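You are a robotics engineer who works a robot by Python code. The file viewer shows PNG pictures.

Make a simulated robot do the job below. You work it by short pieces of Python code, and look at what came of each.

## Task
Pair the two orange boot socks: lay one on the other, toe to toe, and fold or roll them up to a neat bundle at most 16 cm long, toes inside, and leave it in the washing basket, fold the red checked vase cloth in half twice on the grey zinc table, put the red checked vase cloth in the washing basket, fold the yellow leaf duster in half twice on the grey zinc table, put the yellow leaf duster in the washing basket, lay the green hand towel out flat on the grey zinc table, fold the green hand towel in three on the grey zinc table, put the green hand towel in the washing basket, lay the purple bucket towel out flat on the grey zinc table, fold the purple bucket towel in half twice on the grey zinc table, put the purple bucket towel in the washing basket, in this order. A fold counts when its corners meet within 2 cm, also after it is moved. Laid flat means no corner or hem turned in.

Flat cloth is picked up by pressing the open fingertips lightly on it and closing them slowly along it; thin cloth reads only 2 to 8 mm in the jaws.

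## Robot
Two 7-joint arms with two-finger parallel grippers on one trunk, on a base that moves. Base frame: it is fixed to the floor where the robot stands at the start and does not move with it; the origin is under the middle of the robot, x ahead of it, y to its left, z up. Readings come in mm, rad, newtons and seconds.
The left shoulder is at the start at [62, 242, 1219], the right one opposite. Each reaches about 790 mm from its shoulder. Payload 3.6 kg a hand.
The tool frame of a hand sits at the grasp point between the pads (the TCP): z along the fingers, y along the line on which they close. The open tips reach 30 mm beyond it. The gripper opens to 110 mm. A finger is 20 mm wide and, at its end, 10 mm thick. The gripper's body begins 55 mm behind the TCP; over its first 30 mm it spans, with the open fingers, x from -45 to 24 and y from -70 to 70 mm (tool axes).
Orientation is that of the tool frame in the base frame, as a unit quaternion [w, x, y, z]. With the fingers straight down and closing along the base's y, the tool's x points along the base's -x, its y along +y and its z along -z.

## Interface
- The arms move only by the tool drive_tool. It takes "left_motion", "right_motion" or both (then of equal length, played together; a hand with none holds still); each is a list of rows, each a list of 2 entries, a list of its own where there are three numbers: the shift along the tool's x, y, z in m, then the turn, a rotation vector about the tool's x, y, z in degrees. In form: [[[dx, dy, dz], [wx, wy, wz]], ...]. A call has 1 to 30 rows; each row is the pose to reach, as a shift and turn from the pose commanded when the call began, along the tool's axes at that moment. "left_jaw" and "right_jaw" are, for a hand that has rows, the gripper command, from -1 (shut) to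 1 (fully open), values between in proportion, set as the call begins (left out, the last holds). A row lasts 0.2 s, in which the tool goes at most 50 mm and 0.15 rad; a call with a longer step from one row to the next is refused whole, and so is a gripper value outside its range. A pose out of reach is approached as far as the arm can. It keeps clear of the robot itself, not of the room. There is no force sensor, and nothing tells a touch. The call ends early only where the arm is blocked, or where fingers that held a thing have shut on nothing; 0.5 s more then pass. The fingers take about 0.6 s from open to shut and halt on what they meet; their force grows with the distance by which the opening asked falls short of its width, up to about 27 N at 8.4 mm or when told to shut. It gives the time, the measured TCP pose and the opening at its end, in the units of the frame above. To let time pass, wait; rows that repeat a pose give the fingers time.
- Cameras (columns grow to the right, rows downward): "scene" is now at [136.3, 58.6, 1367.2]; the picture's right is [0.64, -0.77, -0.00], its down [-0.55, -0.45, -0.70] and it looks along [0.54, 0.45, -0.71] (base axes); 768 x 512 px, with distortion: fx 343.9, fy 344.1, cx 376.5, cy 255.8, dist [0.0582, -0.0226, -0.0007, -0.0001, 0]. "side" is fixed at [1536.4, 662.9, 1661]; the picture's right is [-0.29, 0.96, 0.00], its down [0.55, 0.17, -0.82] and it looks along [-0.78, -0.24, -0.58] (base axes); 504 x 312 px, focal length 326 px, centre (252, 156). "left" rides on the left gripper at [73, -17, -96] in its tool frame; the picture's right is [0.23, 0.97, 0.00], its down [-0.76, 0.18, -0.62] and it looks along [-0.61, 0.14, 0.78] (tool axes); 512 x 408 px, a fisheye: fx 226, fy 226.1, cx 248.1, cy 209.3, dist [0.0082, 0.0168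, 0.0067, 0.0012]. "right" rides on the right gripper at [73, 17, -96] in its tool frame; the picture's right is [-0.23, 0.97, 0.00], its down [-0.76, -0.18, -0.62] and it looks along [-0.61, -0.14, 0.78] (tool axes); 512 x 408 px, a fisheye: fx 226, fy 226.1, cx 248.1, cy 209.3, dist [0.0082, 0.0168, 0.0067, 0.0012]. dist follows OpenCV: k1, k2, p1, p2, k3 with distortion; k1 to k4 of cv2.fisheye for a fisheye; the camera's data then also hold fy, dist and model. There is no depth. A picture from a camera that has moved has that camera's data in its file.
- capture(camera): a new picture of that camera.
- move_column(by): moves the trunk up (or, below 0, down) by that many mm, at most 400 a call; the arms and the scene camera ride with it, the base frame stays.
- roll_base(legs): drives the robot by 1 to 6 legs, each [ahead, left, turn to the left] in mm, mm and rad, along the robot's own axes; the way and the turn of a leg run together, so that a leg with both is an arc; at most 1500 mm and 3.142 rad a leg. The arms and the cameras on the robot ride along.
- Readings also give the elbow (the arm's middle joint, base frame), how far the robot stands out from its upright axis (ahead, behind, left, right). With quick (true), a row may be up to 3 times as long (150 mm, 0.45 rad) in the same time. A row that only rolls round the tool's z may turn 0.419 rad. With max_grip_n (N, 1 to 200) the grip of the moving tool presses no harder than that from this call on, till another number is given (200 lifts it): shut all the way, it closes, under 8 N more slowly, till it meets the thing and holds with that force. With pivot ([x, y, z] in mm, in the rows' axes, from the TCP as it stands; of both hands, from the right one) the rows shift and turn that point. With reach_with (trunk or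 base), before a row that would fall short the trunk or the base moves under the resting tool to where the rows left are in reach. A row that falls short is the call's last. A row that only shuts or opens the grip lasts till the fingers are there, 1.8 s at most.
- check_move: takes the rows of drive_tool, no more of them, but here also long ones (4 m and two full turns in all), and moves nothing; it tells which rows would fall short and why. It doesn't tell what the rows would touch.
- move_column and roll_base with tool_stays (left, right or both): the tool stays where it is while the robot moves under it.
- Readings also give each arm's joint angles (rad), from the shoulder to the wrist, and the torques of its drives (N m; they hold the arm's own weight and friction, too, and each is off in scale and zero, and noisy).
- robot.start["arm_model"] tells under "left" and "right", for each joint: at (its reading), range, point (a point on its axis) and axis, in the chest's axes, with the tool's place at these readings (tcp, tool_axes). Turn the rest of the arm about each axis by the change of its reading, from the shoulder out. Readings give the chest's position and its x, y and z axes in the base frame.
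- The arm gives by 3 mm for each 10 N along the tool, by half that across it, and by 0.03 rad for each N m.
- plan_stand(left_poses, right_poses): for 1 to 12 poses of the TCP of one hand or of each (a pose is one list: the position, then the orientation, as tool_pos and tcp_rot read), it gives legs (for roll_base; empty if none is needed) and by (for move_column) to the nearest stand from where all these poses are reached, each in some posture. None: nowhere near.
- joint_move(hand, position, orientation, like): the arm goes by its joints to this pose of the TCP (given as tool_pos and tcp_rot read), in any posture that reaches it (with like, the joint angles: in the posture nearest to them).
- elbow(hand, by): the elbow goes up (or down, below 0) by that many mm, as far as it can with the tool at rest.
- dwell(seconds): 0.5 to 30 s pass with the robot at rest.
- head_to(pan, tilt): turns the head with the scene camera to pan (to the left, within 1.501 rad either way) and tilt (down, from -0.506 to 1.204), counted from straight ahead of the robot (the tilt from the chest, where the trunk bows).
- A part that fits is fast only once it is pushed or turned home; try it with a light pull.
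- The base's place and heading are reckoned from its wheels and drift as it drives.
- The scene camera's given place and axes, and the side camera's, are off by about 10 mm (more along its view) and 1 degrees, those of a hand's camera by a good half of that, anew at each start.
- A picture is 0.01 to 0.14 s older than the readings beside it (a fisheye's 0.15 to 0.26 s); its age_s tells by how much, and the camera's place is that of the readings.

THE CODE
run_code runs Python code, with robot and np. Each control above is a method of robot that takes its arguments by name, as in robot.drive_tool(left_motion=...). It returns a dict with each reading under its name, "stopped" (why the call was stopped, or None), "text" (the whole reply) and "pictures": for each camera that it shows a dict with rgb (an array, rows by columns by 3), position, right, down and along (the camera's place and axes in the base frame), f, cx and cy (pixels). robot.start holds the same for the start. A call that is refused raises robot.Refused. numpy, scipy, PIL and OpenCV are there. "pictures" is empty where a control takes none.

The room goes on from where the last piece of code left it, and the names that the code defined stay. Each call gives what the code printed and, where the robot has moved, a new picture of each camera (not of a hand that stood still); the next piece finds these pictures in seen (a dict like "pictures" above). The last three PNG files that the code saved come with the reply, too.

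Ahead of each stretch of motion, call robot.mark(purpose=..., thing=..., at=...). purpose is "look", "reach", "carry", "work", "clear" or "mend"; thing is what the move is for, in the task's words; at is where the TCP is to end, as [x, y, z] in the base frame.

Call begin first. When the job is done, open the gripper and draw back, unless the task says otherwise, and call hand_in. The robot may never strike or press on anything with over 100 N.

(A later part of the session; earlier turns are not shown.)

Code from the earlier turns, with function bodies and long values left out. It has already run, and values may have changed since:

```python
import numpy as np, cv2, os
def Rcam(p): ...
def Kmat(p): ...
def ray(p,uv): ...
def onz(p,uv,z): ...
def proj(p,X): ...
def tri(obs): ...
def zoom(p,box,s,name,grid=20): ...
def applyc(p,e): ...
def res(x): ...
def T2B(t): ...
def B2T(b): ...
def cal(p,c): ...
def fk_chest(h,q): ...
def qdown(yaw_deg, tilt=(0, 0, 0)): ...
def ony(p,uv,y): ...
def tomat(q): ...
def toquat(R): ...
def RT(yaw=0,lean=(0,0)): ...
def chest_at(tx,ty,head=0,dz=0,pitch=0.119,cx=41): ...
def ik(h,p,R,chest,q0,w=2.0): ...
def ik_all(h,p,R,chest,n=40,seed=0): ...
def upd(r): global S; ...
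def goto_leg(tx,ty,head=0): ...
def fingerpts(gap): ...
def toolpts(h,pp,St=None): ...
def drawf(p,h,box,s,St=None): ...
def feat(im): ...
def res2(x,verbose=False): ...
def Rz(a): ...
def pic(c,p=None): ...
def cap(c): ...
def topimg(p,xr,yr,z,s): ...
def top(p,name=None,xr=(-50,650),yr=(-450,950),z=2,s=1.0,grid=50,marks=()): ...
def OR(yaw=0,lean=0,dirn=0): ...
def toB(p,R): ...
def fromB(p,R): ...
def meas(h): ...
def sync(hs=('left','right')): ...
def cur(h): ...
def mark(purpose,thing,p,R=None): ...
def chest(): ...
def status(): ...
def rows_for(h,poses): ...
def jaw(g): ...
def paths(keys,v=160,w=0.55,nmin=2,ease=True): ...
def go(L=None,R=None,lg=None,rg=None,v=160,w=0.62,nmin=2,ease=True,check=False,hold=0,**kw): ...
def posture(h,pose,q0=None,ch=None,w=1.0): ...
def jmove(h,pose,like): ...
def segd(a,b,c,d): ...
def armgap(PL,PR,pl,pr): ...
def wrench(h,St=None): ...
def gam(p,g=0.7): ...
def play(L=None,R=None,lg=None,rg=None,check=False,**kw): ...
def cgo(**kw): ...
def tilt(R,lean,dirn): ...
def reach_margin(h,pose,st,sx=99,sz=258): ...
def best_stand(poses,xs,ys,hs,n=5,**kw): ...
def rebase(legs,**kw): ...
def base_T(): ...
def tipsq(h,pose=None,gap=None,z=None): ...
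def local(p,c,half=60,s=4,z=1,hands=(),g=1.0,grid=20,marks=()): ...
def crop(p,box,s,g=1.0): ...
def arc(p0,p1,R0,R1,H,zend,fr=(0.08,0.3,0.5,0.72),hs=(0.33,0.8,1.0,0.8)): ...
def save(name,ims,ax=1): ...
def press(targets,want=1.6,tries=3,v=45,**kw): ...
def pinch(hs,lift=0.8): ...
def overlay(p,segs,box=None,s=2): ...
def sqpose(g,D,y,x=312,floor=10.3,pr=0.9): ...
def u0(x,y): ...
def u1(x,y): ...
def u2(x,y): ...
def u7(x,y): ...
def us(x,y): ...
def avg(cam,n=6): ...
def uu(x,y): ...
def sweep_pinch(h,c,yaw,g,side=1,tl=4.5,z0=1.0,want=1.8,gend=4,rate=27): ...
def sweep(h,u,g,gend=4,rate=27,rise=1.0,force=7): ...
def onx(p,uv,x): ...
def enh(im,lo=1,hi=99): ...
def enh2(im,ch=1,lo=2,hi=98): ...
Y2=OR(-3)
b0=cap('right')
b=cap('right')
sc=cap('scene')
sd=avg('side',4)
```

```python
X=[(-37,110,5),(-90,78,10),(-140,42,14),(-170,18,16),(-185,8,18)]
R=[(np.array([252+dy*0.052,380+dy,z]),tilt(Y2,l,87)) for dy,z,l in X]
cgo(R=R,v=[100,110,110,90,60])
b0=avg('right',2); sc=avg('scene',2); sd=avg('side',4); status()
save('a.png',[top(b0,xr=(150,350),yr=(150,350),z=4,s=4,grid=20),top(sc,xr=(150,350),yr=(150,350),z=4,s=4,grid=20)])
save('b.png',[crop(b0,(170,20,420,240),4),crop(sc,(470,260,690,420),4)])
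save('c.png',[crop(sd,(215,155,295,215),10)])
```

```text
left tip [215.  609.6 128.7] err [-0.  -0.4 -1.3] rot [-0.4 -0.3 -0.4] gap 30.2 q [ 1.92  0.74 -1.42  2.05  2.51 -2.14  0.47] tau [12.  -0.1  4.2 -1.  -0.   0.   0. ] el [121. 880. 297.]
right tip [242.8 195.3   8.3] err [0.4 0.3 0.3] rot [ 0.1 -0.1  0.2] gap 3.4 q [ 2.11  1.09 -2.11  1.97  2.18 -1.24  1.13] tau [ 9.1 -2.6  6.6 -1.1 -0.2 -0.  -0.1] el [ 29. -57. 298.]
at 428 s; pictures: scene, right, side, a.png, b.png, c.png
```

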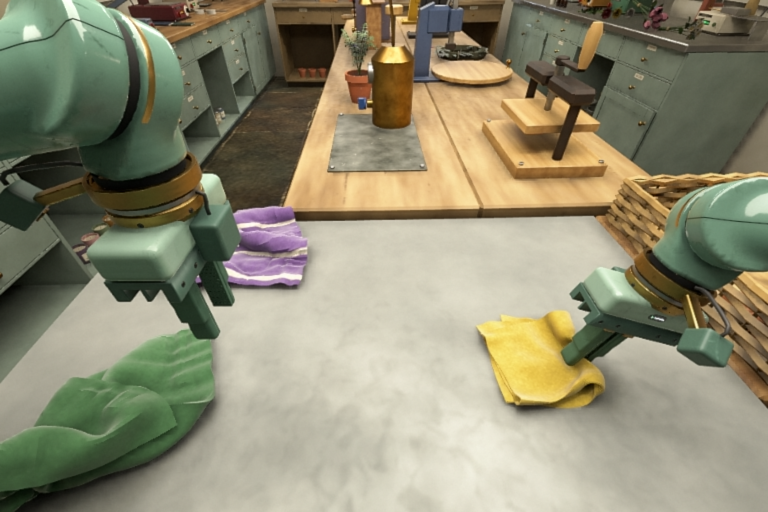

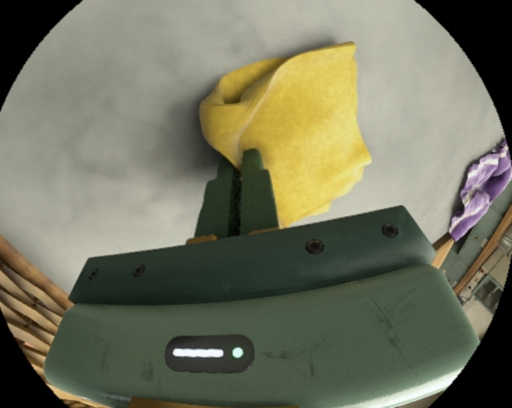

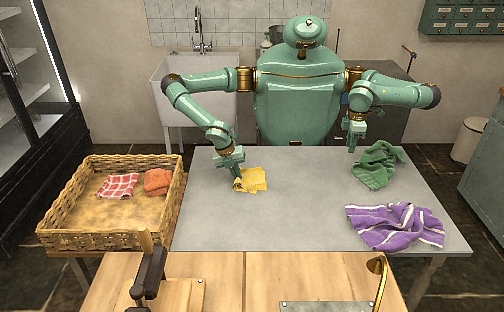

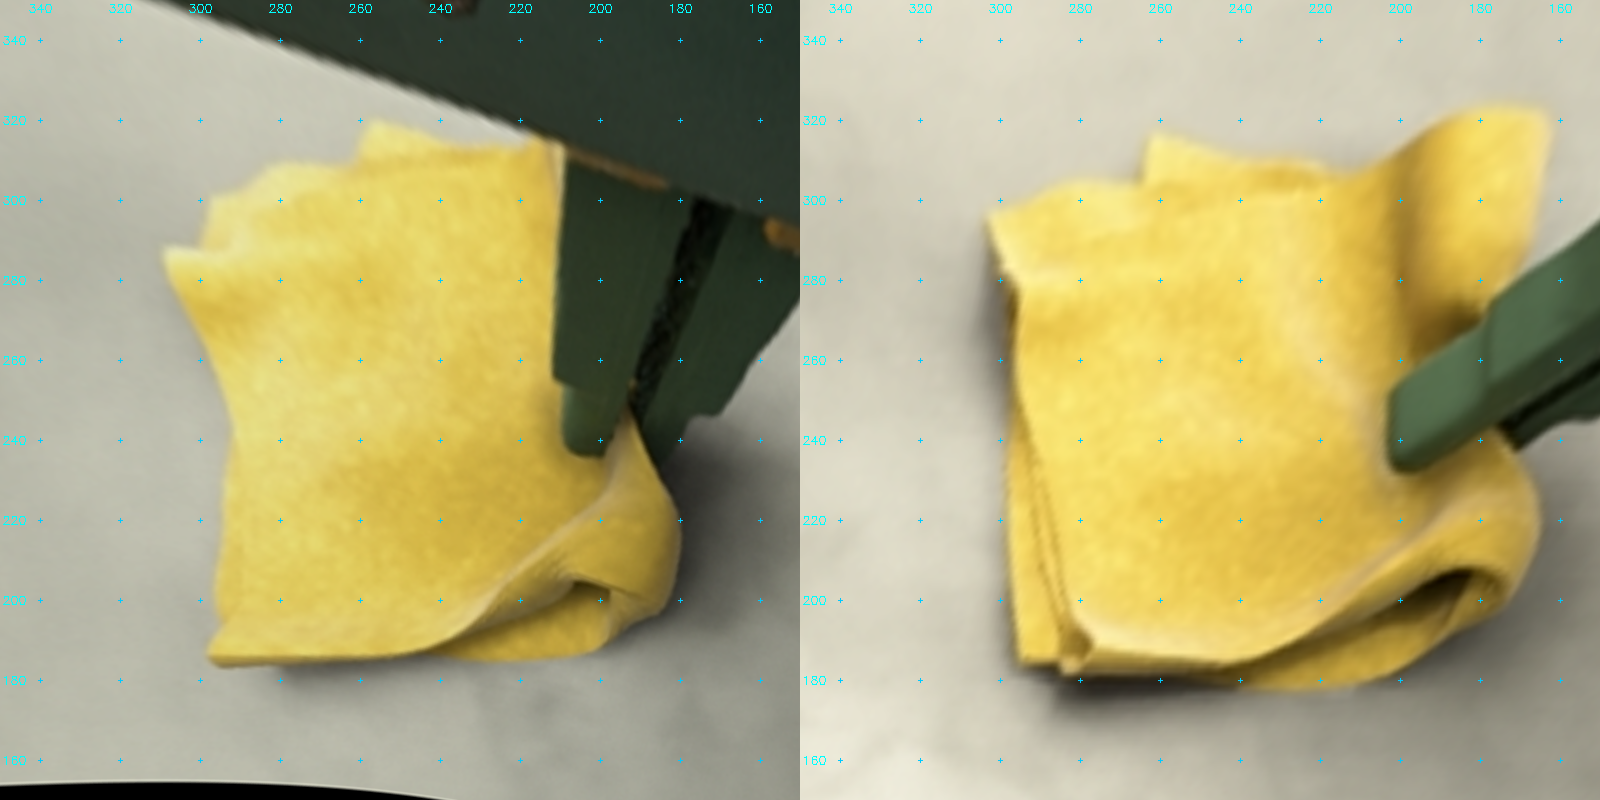

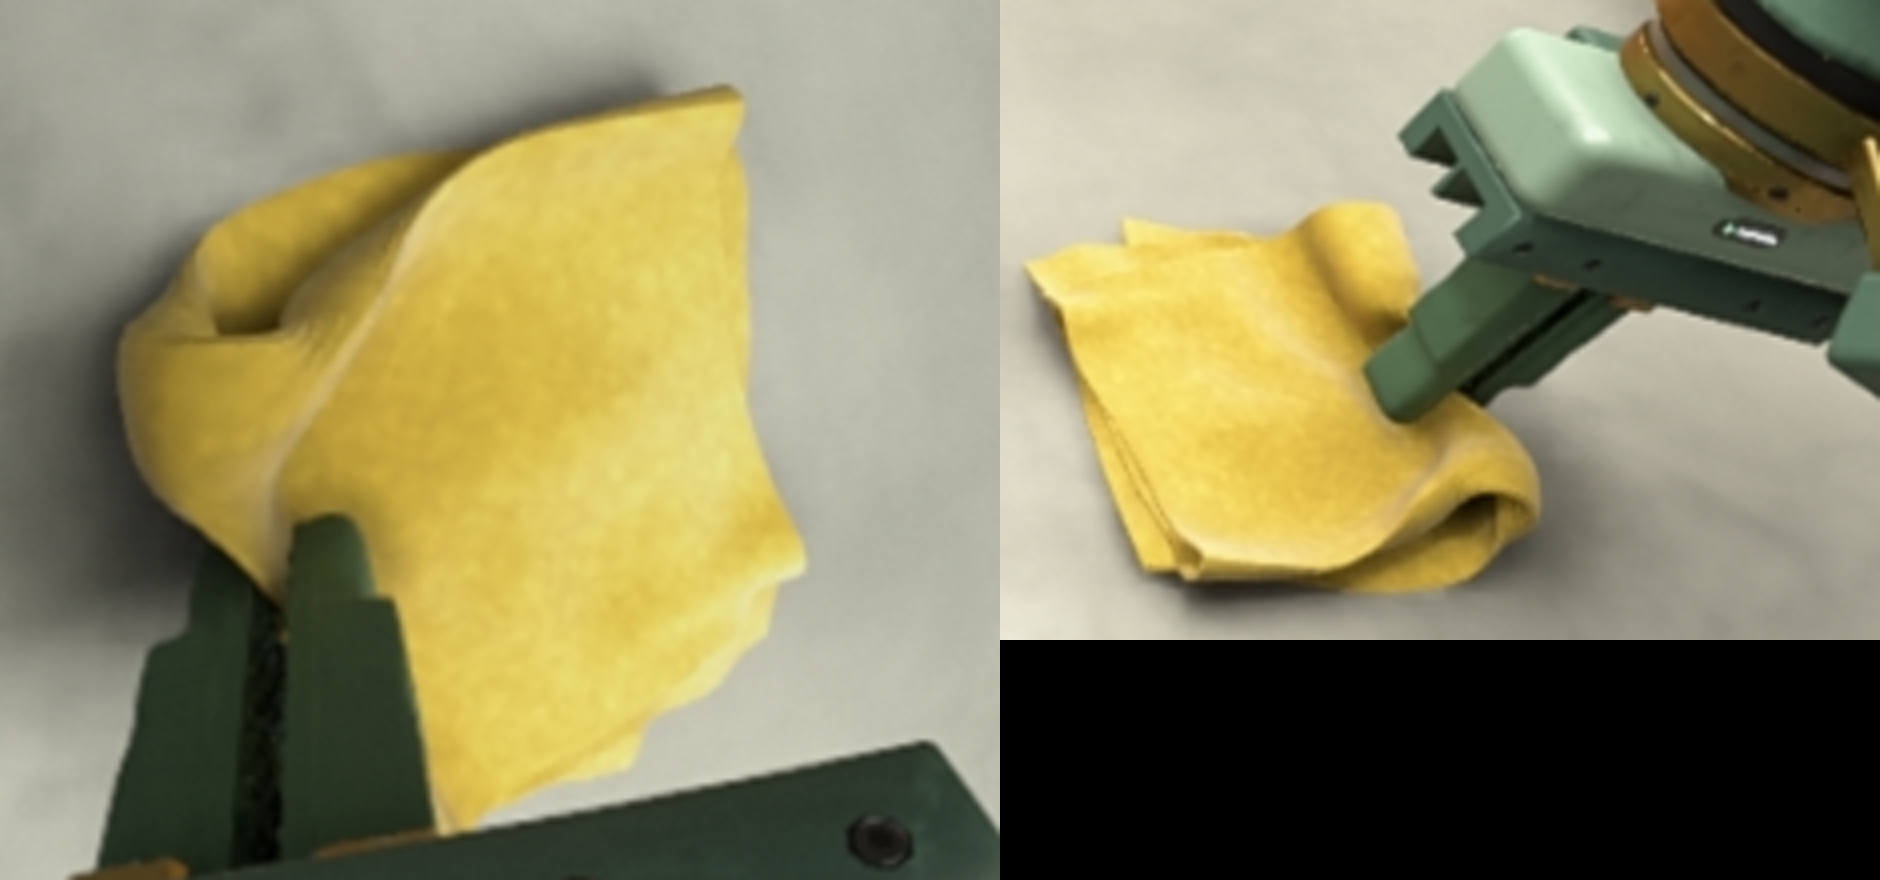

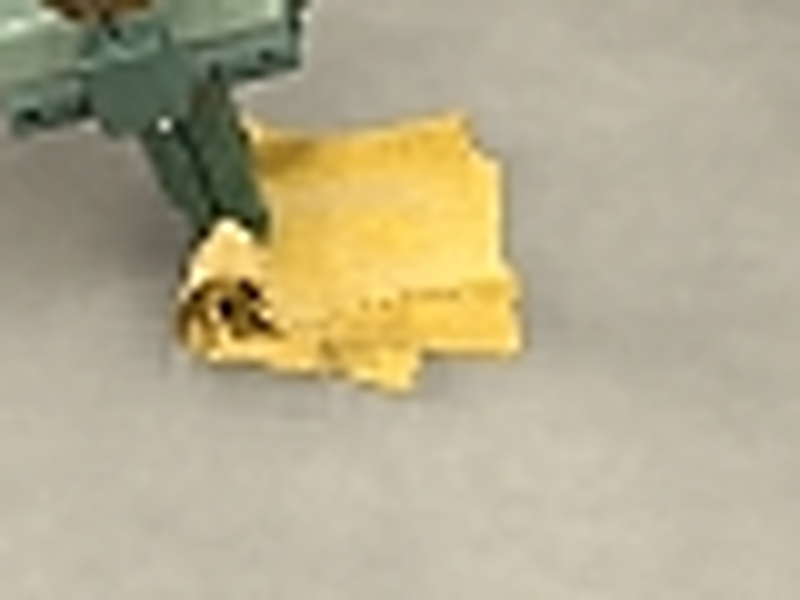

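```python
Y3=OR(-28)
mark('mend','yellow leaf duster',[232,140,8],Y3)
R=[(np.array([243,203,35]),tilt(OR(-10),14,87)),(np.array([243,222,72]),tilt(OR(-22),10,87)),(np.array([241,200,62]),tilt(Y3,14,85)),(np.array([237,165,34]),tilt(Y3,20,82)),(np.array([233,142,14]),tilt(Y3,24,82)),(np.array([232,132,8]),tilt(Y3,26,82))]
cgo(R=R,v=[80,90,80,90,80,50])
b0=avg('right',2); sc=avg('scene',2); sd=avg('side',4); status()
save('a.png',[top(b0,xr=(140,340),yr=(90,290),z=4,s=4,grid=20),top(sc,xr=(140,340),yr=(90,290),z=4,s=4,grid=20)])
save('b.png',[crop(b0,(170,20,420,240),4),crop(sc,(510,260,730,420),4)])
save('c.png',[crop(sd,(195,155,275,215),10)])
```

```text
left tip [215.  609.4 128.7] err [-0.  -0.6 -1.3] rot [-0.4 -0.2 -0.4] gap 30.2 q [ 1.92  0.74 -1.42  2.05  2.51 -2.14  0.47] tau [12.3 -0.3  4.3 -1.4 -0.   0.   0.1] el [121. 880. 297.]
right tip [233.3 132.2   9.1] err [1.3 0.2 1.1] rot [ 0.2 -0.3  0.1] gap 3.4 q [ 2.11  1.32 -2.12  1.92  2.31 -1.24  1.24] tau [ 7.3 -3.6  6.4 -0.8 -0.1  0.1  0. ] el [-34. -88. 276.]
at 431 s; pictures: scene, right, side, a.png, b.png, c.png
```

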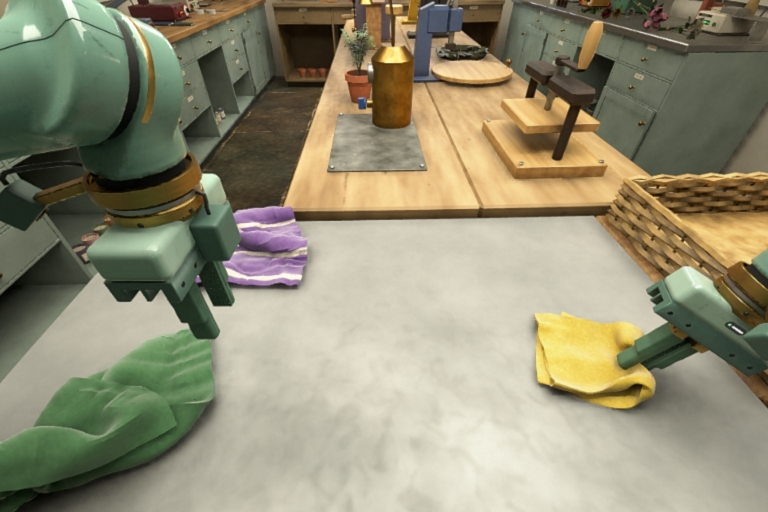

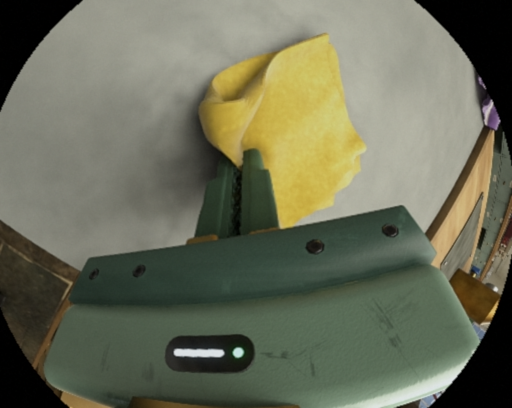

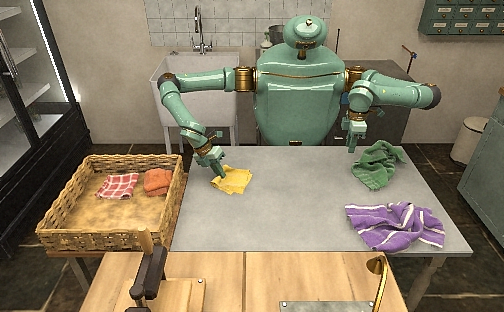

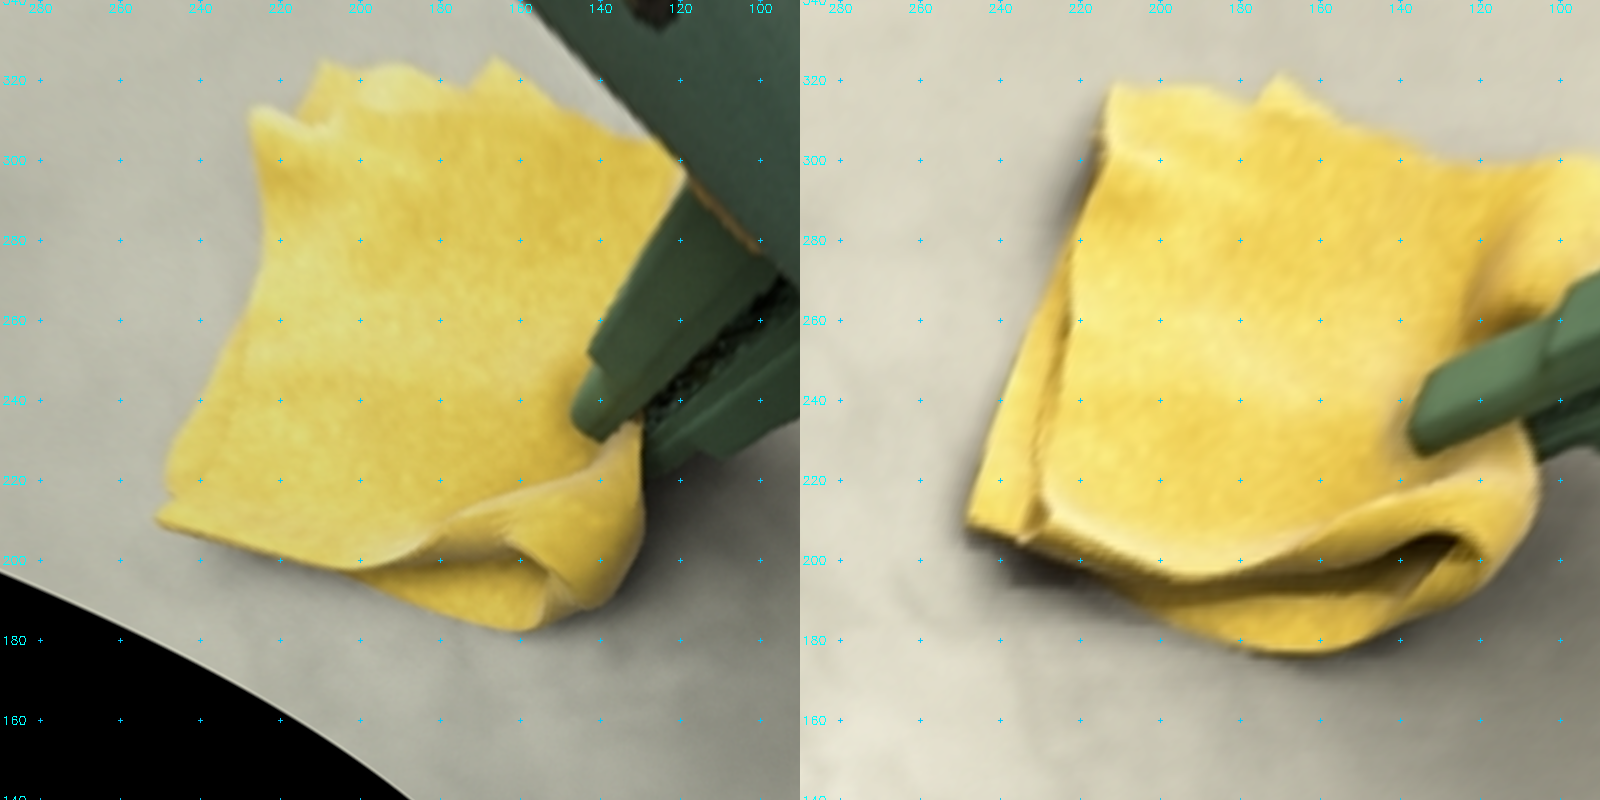

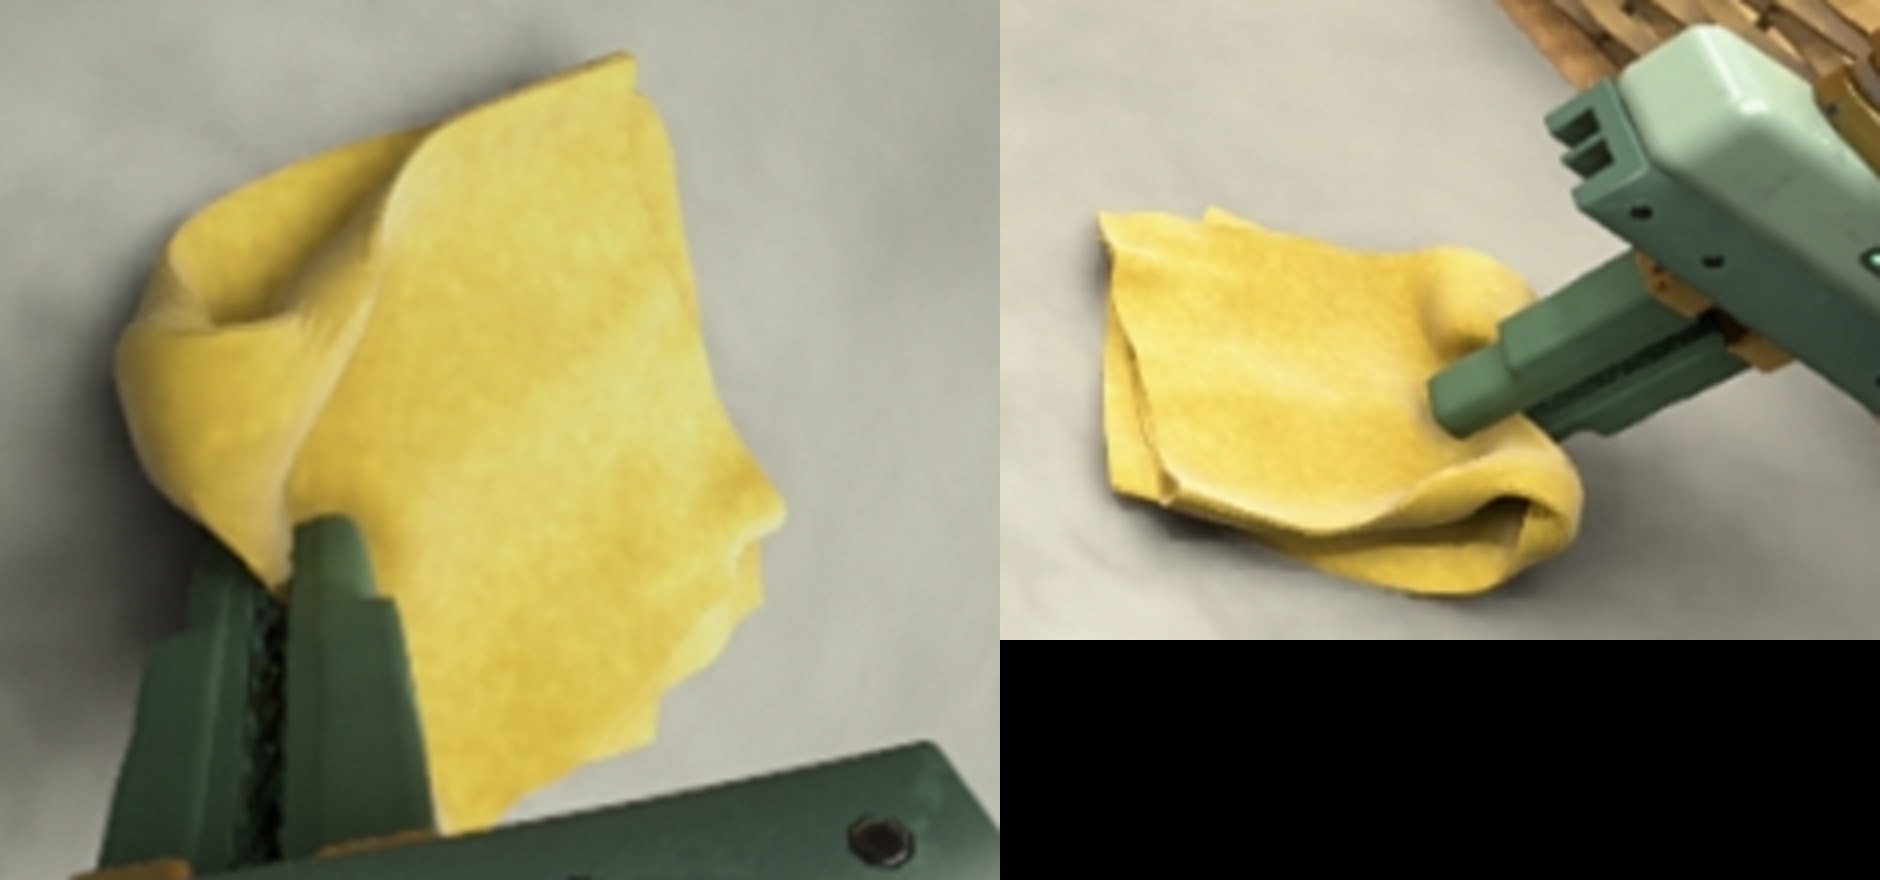

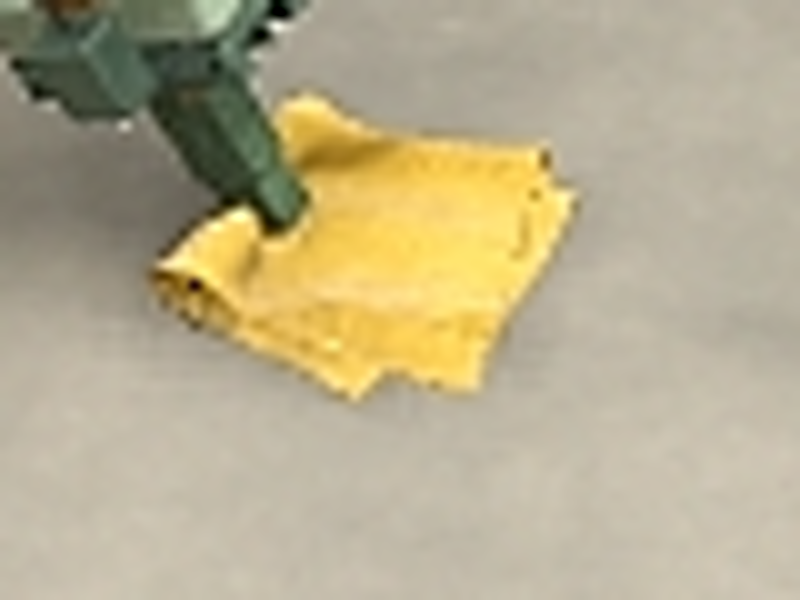

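```python
mark('mend','yellow leaf duster',[345,215,40],OR(-135))
r=rebase([goto_leg(-227,215)],tool_stays='right'); print(r['stopped'],base_T())
LK=OR(-140,22,-140)
print(go(L=[([270,320,115],OR(-115,8,-120)),([345,235,75],LK),([352,215,42],LK)],check=True))
sc=avg('scene',3); status()
save('a.png',[top(sc,xr=(140,340),yr=(90,290),z=4,s=4,grid=20)])
```

```text
None [-225.   198.7   -0.4]
every row is in reach
left tip [213.8 359.  128.7] err [0. 0. 0.] rot [0. 0. 0.] gap 30.2 q [ 1.9   0.74 -1.41  2.05  2.52 -2.16  0.48] tau [11.9  0.3  4.3 -1.2 -0.1  0.1  0.1] el [120. 629. 294.]
right tip [231.8 116.7   8.7] err [0. 0. 0.] rot [0. 0. 0.] gap 3.4 q [ 2.06  0.71 -2.09  2.07  1.91 -0.85  1.95] tau [10.9 -0.6  6.2 -0.9 -0.2  0.2 -0. ] el [ 114. -228.  315.]
at 437 s; pictures: scene, right, left, side, a.png
```

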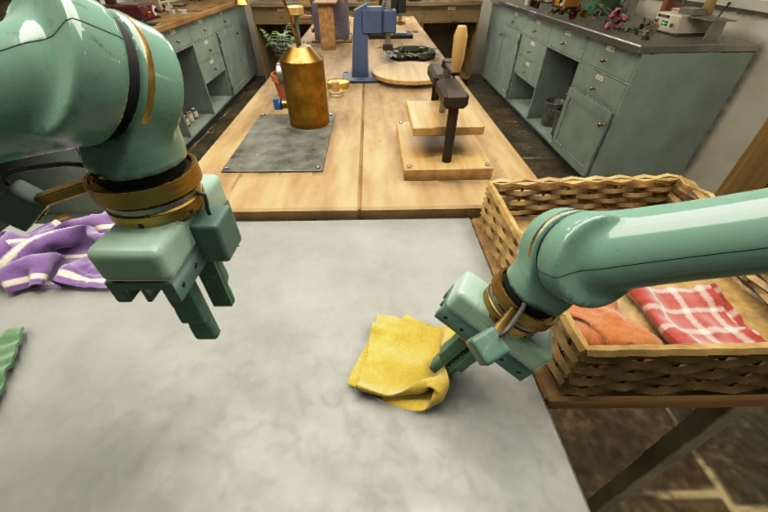

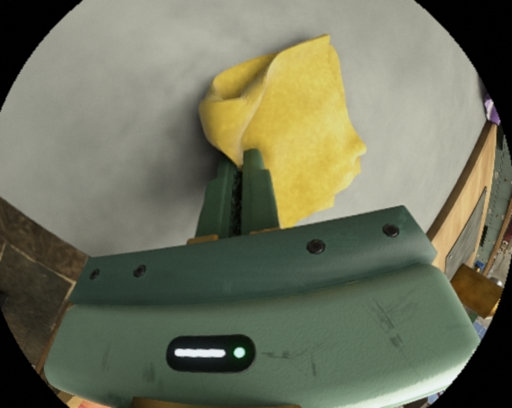

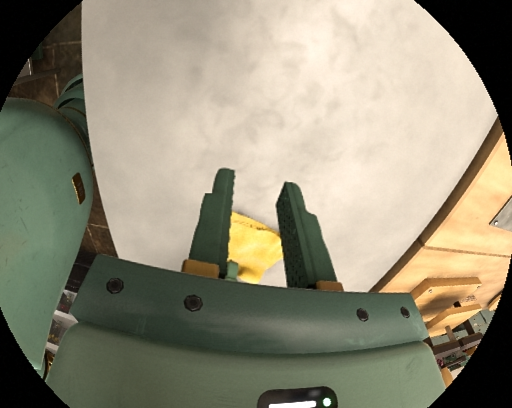

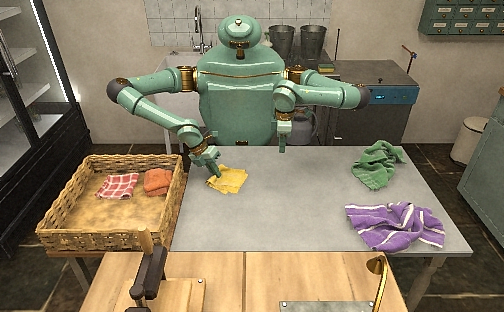

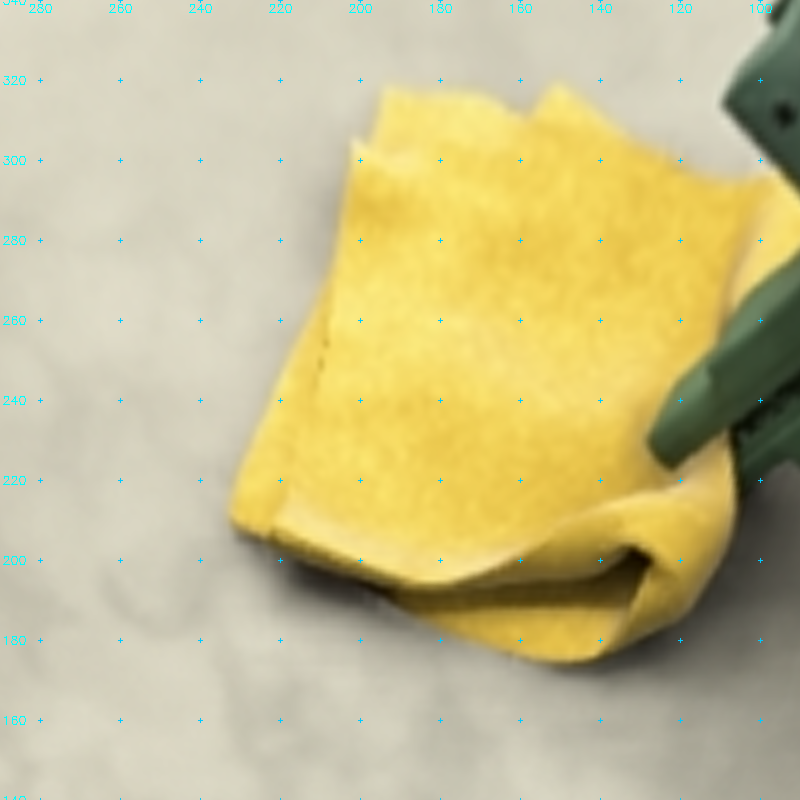

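```python
LK=OR(-150,24,-150)
mark('mend','yellow leaf duster',[352,192,30],LK)
cgo(L=[([275,315,112],OR(-118,8,-125)),([345,220,65],LK),([352,192,30],LK)],lg=70,v=[200,200,110],w=0.7)
a=avg('left',4); sc=avg('scene',2); status(); print(a['position'])
save('a.png',[crop(a,(130,120,350,290),6)])
save('b.png',[top(a,xr=(160,360),yr=(60,260),z=3,s=4.5,grid=20)])
```

```text
left tip [351.6 191.9  29.9] err [-0.4 -0.1 -0.1] rot [ 0.2 -0.1 -0.2] gap 70.2 q [ 1.6  -0.13 -1.06  0.53  2.27 -2.34 -1.09] tau [16.3  0.1  2.3  5.   0.3  0.2  0. ] el [175. 375. 218.]
right tip [231.8 116.7   9.5] err [0.  0.  0.8] rot [-0.1  0.   0. ] gap 3.4 q [ 2.06  0.71 -2.09  2.07  1.92 -0.85  1.95] tau [11.4 -0.8  6.2 -0.8 -0.1  0.2 -0. ] el [ 114. -228.  316.]
[442.47668163 266.91107184 108.27391392]
at 440 s; pictures: scene, left, side, a.png, b.png
```

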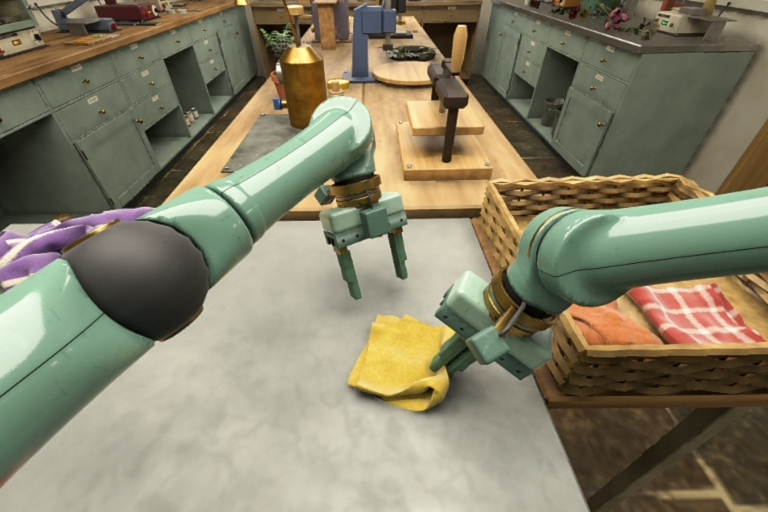

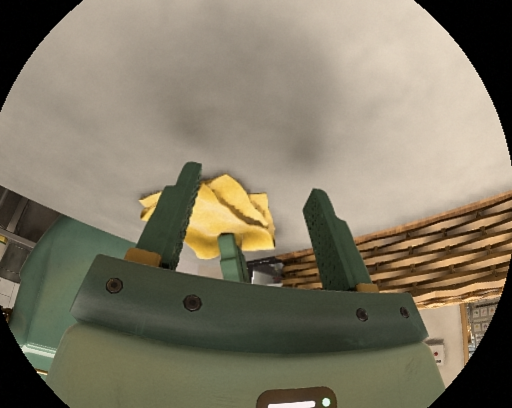

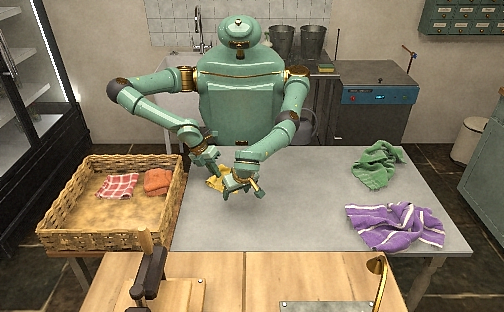

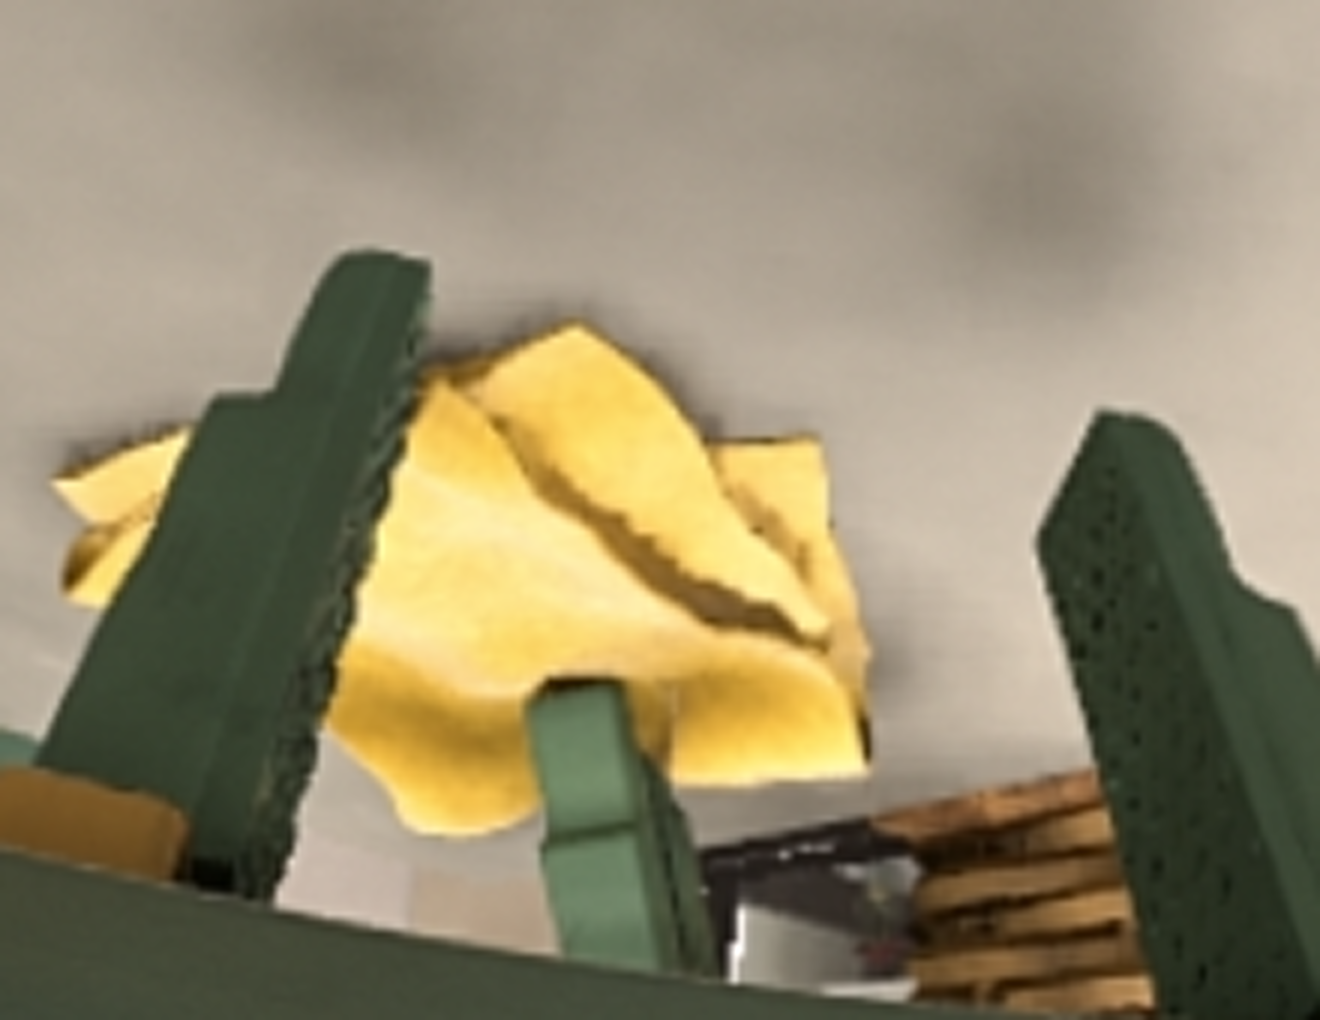

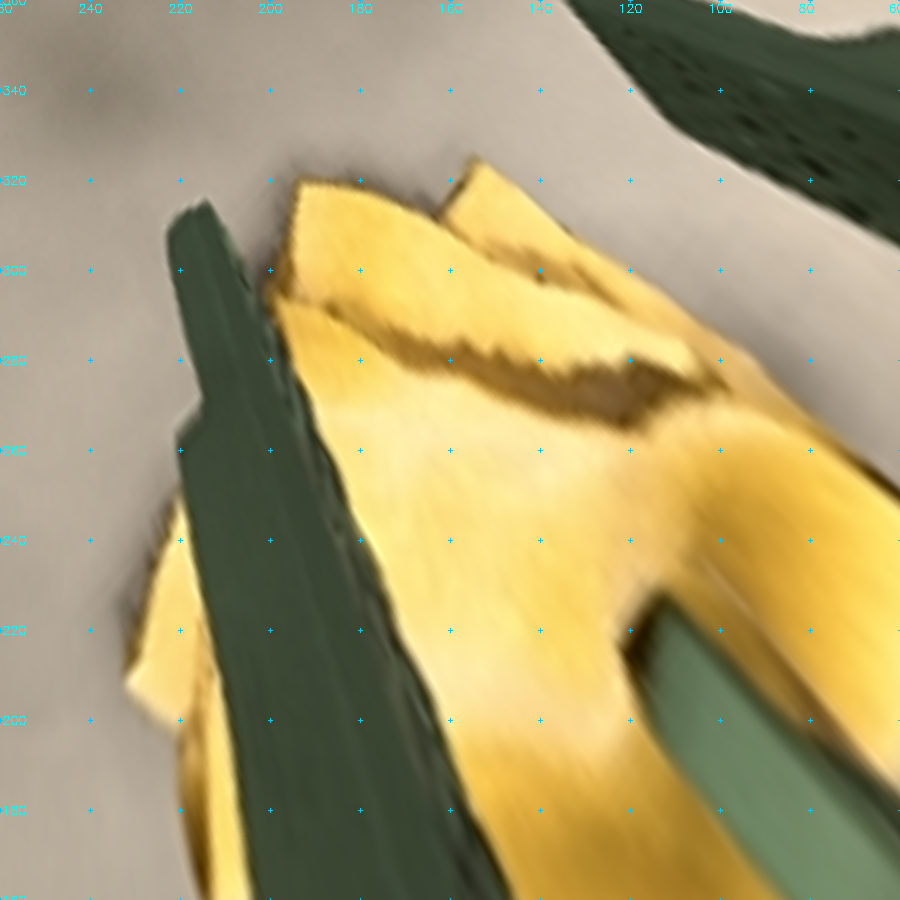

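```python
mark('mend','yellow leaf duster',[232,175,140],OR(-15))
cgo(R=[(np.array([234,124,35]),tilt(OR(-26),20,82)),(np.array([238,150,90]),tilt(OR(-20),10,82)),(np.array([236,172,142]),OR(-15))],v=[80,120,110])
a=avg('left',4); sc=avg('scene',3); b=avg('right',2); sd=avg('side',6); status()
save('a.png',[crop(a,(130,170,330,310),7)])
save('b.png',[crop(sc,(330,220,490,420),5),crop(b,(160,30,340,230),5)])
save('c.png',[crop(sd,(205,135,265,205),12)])
```

```text
left tip [351.9 191.9  30. ] err [-0.1 -0.1 -0. ] rot [ 0.2 -0.1 -0.1] gap 70.2 q [ 1.6  -0.12 -1.06  0.54  2.27 -2.34 -1.09] tau [16.7 -0.2  2.4  5.1  0.3  0.3  0.1] el [176. 376. 218.]
right tip [236.1 172.  142.2] err [0.1 0.  0.2] rot [ 0.1 -0.1 -0.2] gap 3.1 q [ 2.41  0.23 -1.99  1.72  2.6  -1.52  1.97] tau [13.6  2.1  6.6 -3.4 -0.1  0.1 -0. ] el [126. -87. 431.]
at 444 s; pictures: scene, right, side, a.png, b.png, c.png
```

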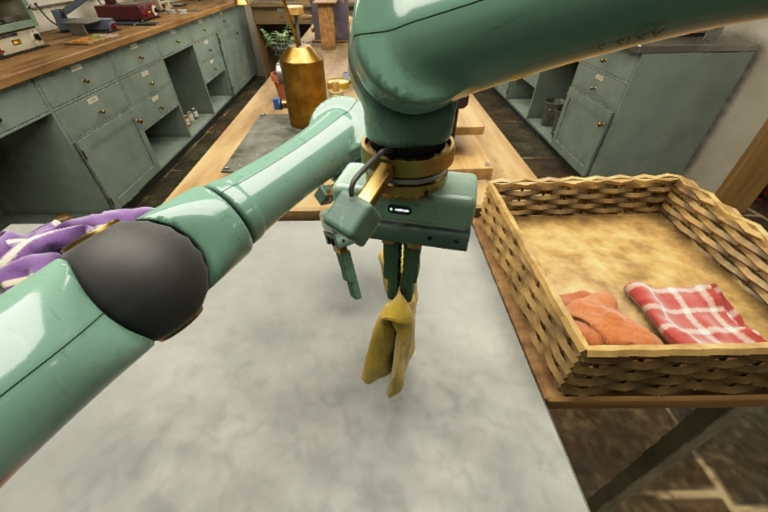

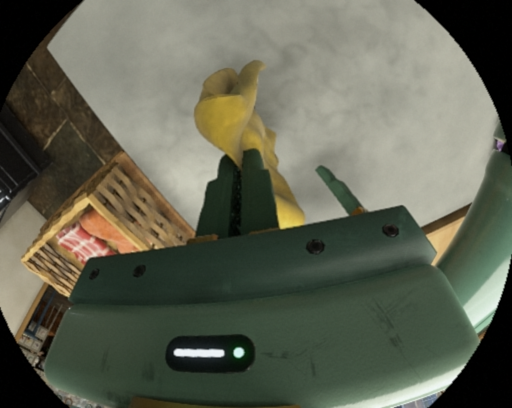

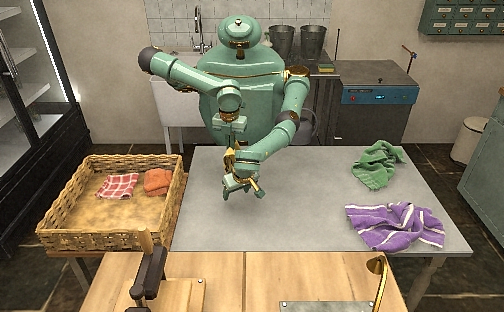

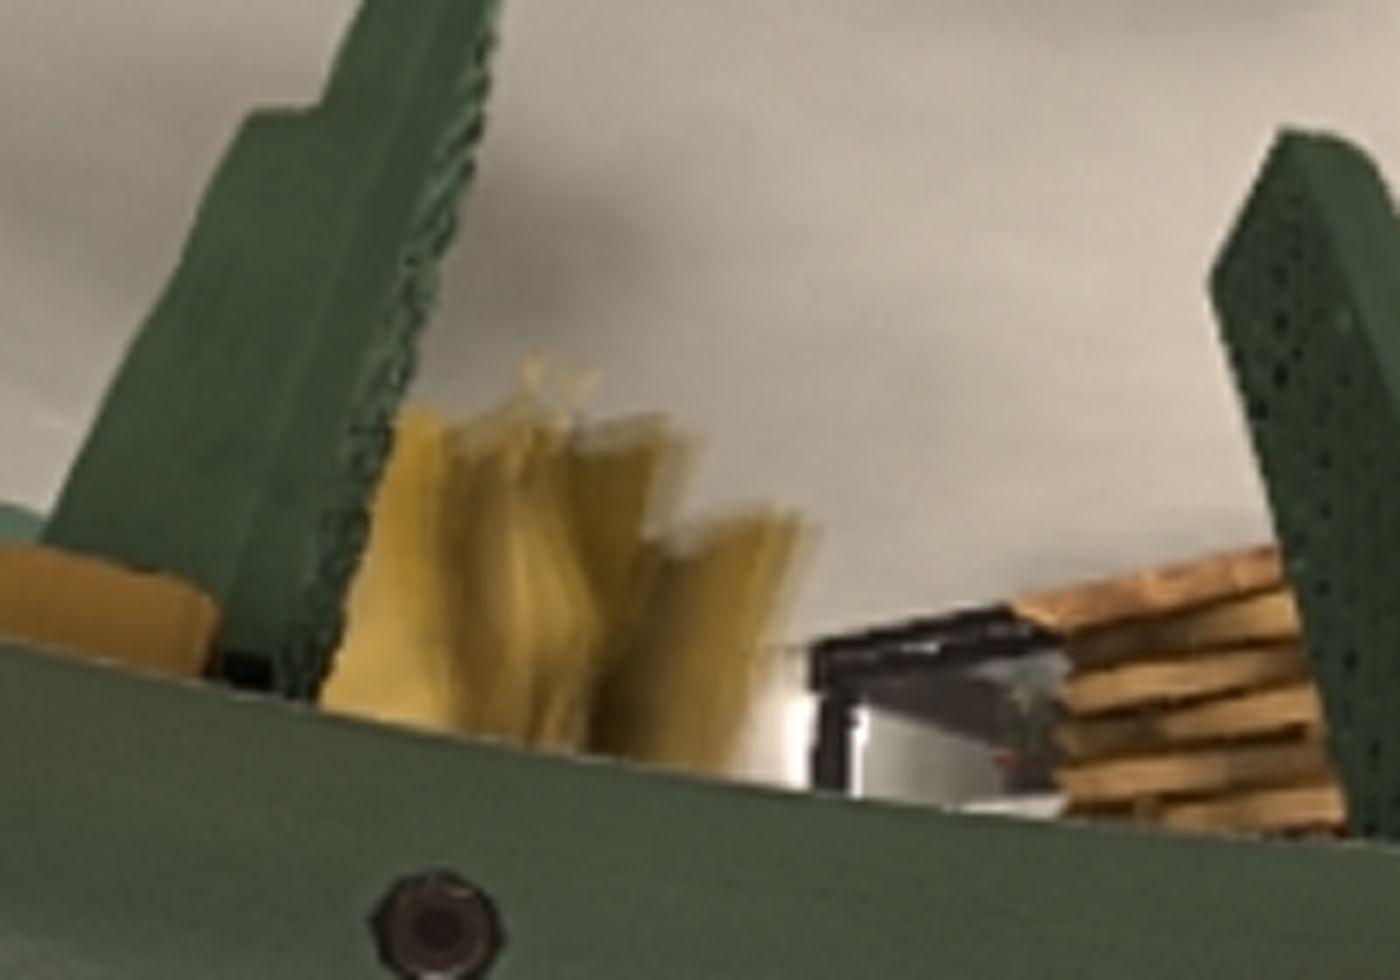

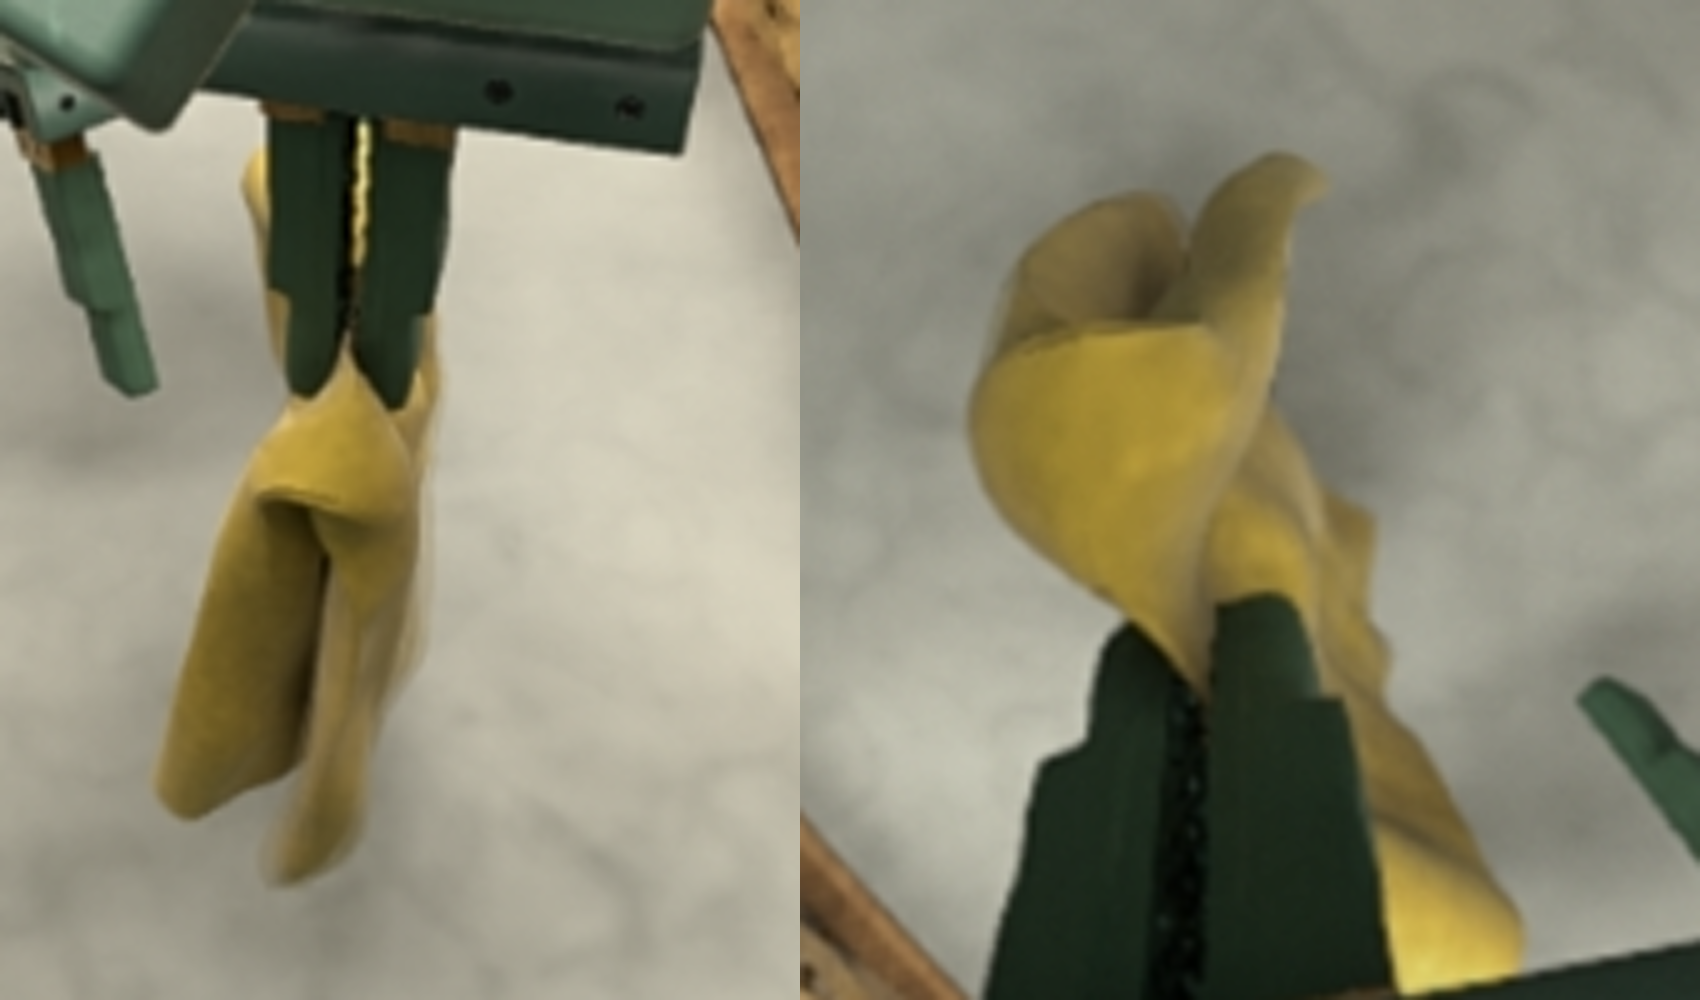

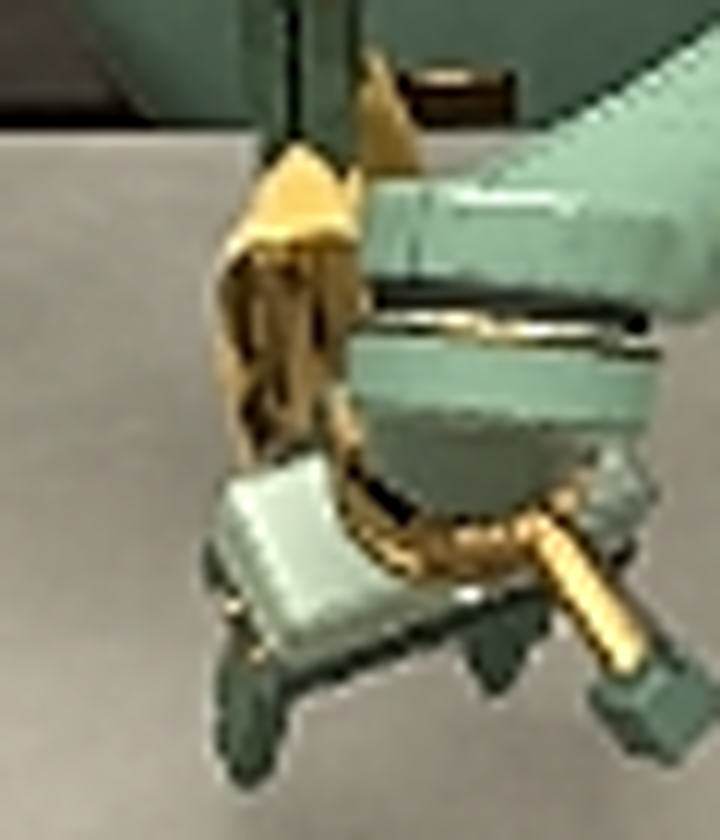

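```python
import time
time.sleep(2)
a=avg('left',4); sc=avg('scene',3); b=avg('right',2); sd=avg('side',6); status()
save('a.png',[crop(enh(a) if isinstance(enh(a['rgb']),dict) else a,(150,190,290,300),9)])
save('b.png',[crop(sc,(330,220,490,420),5),crop(b,(160,30,340,230),5)])
save('c.png',[crop(sd,(205,135,265,205),12)])
```

```text
left tip [351.9 191.9  30. ] err [-0.1 -0.1 -0. ] rot [ 0.2 -0.1 -0.1] gap 70.2 q [ 1.6  -0.12 -1.06  0.54  2.27 -2.34 -1.09] tau [16.7 -0.2  2.4  5.1  0.3  0.3  0.1] el [176. 376. 218.]
right tip [236.1 172.  142.2] err [0.1 0.  0.2] rot [ 0.1 -0.1 -0.2] gap 3.1 q [ 2.41  0.23 -1.99  1.72  2.6  -1.52  1.97] tau [13.6  2.1  6.6 -3.4 -0.1  0.1 -0. ] el [126. -87. 431.]
at 445 s; pictures: a.png, b.png, c.png
```

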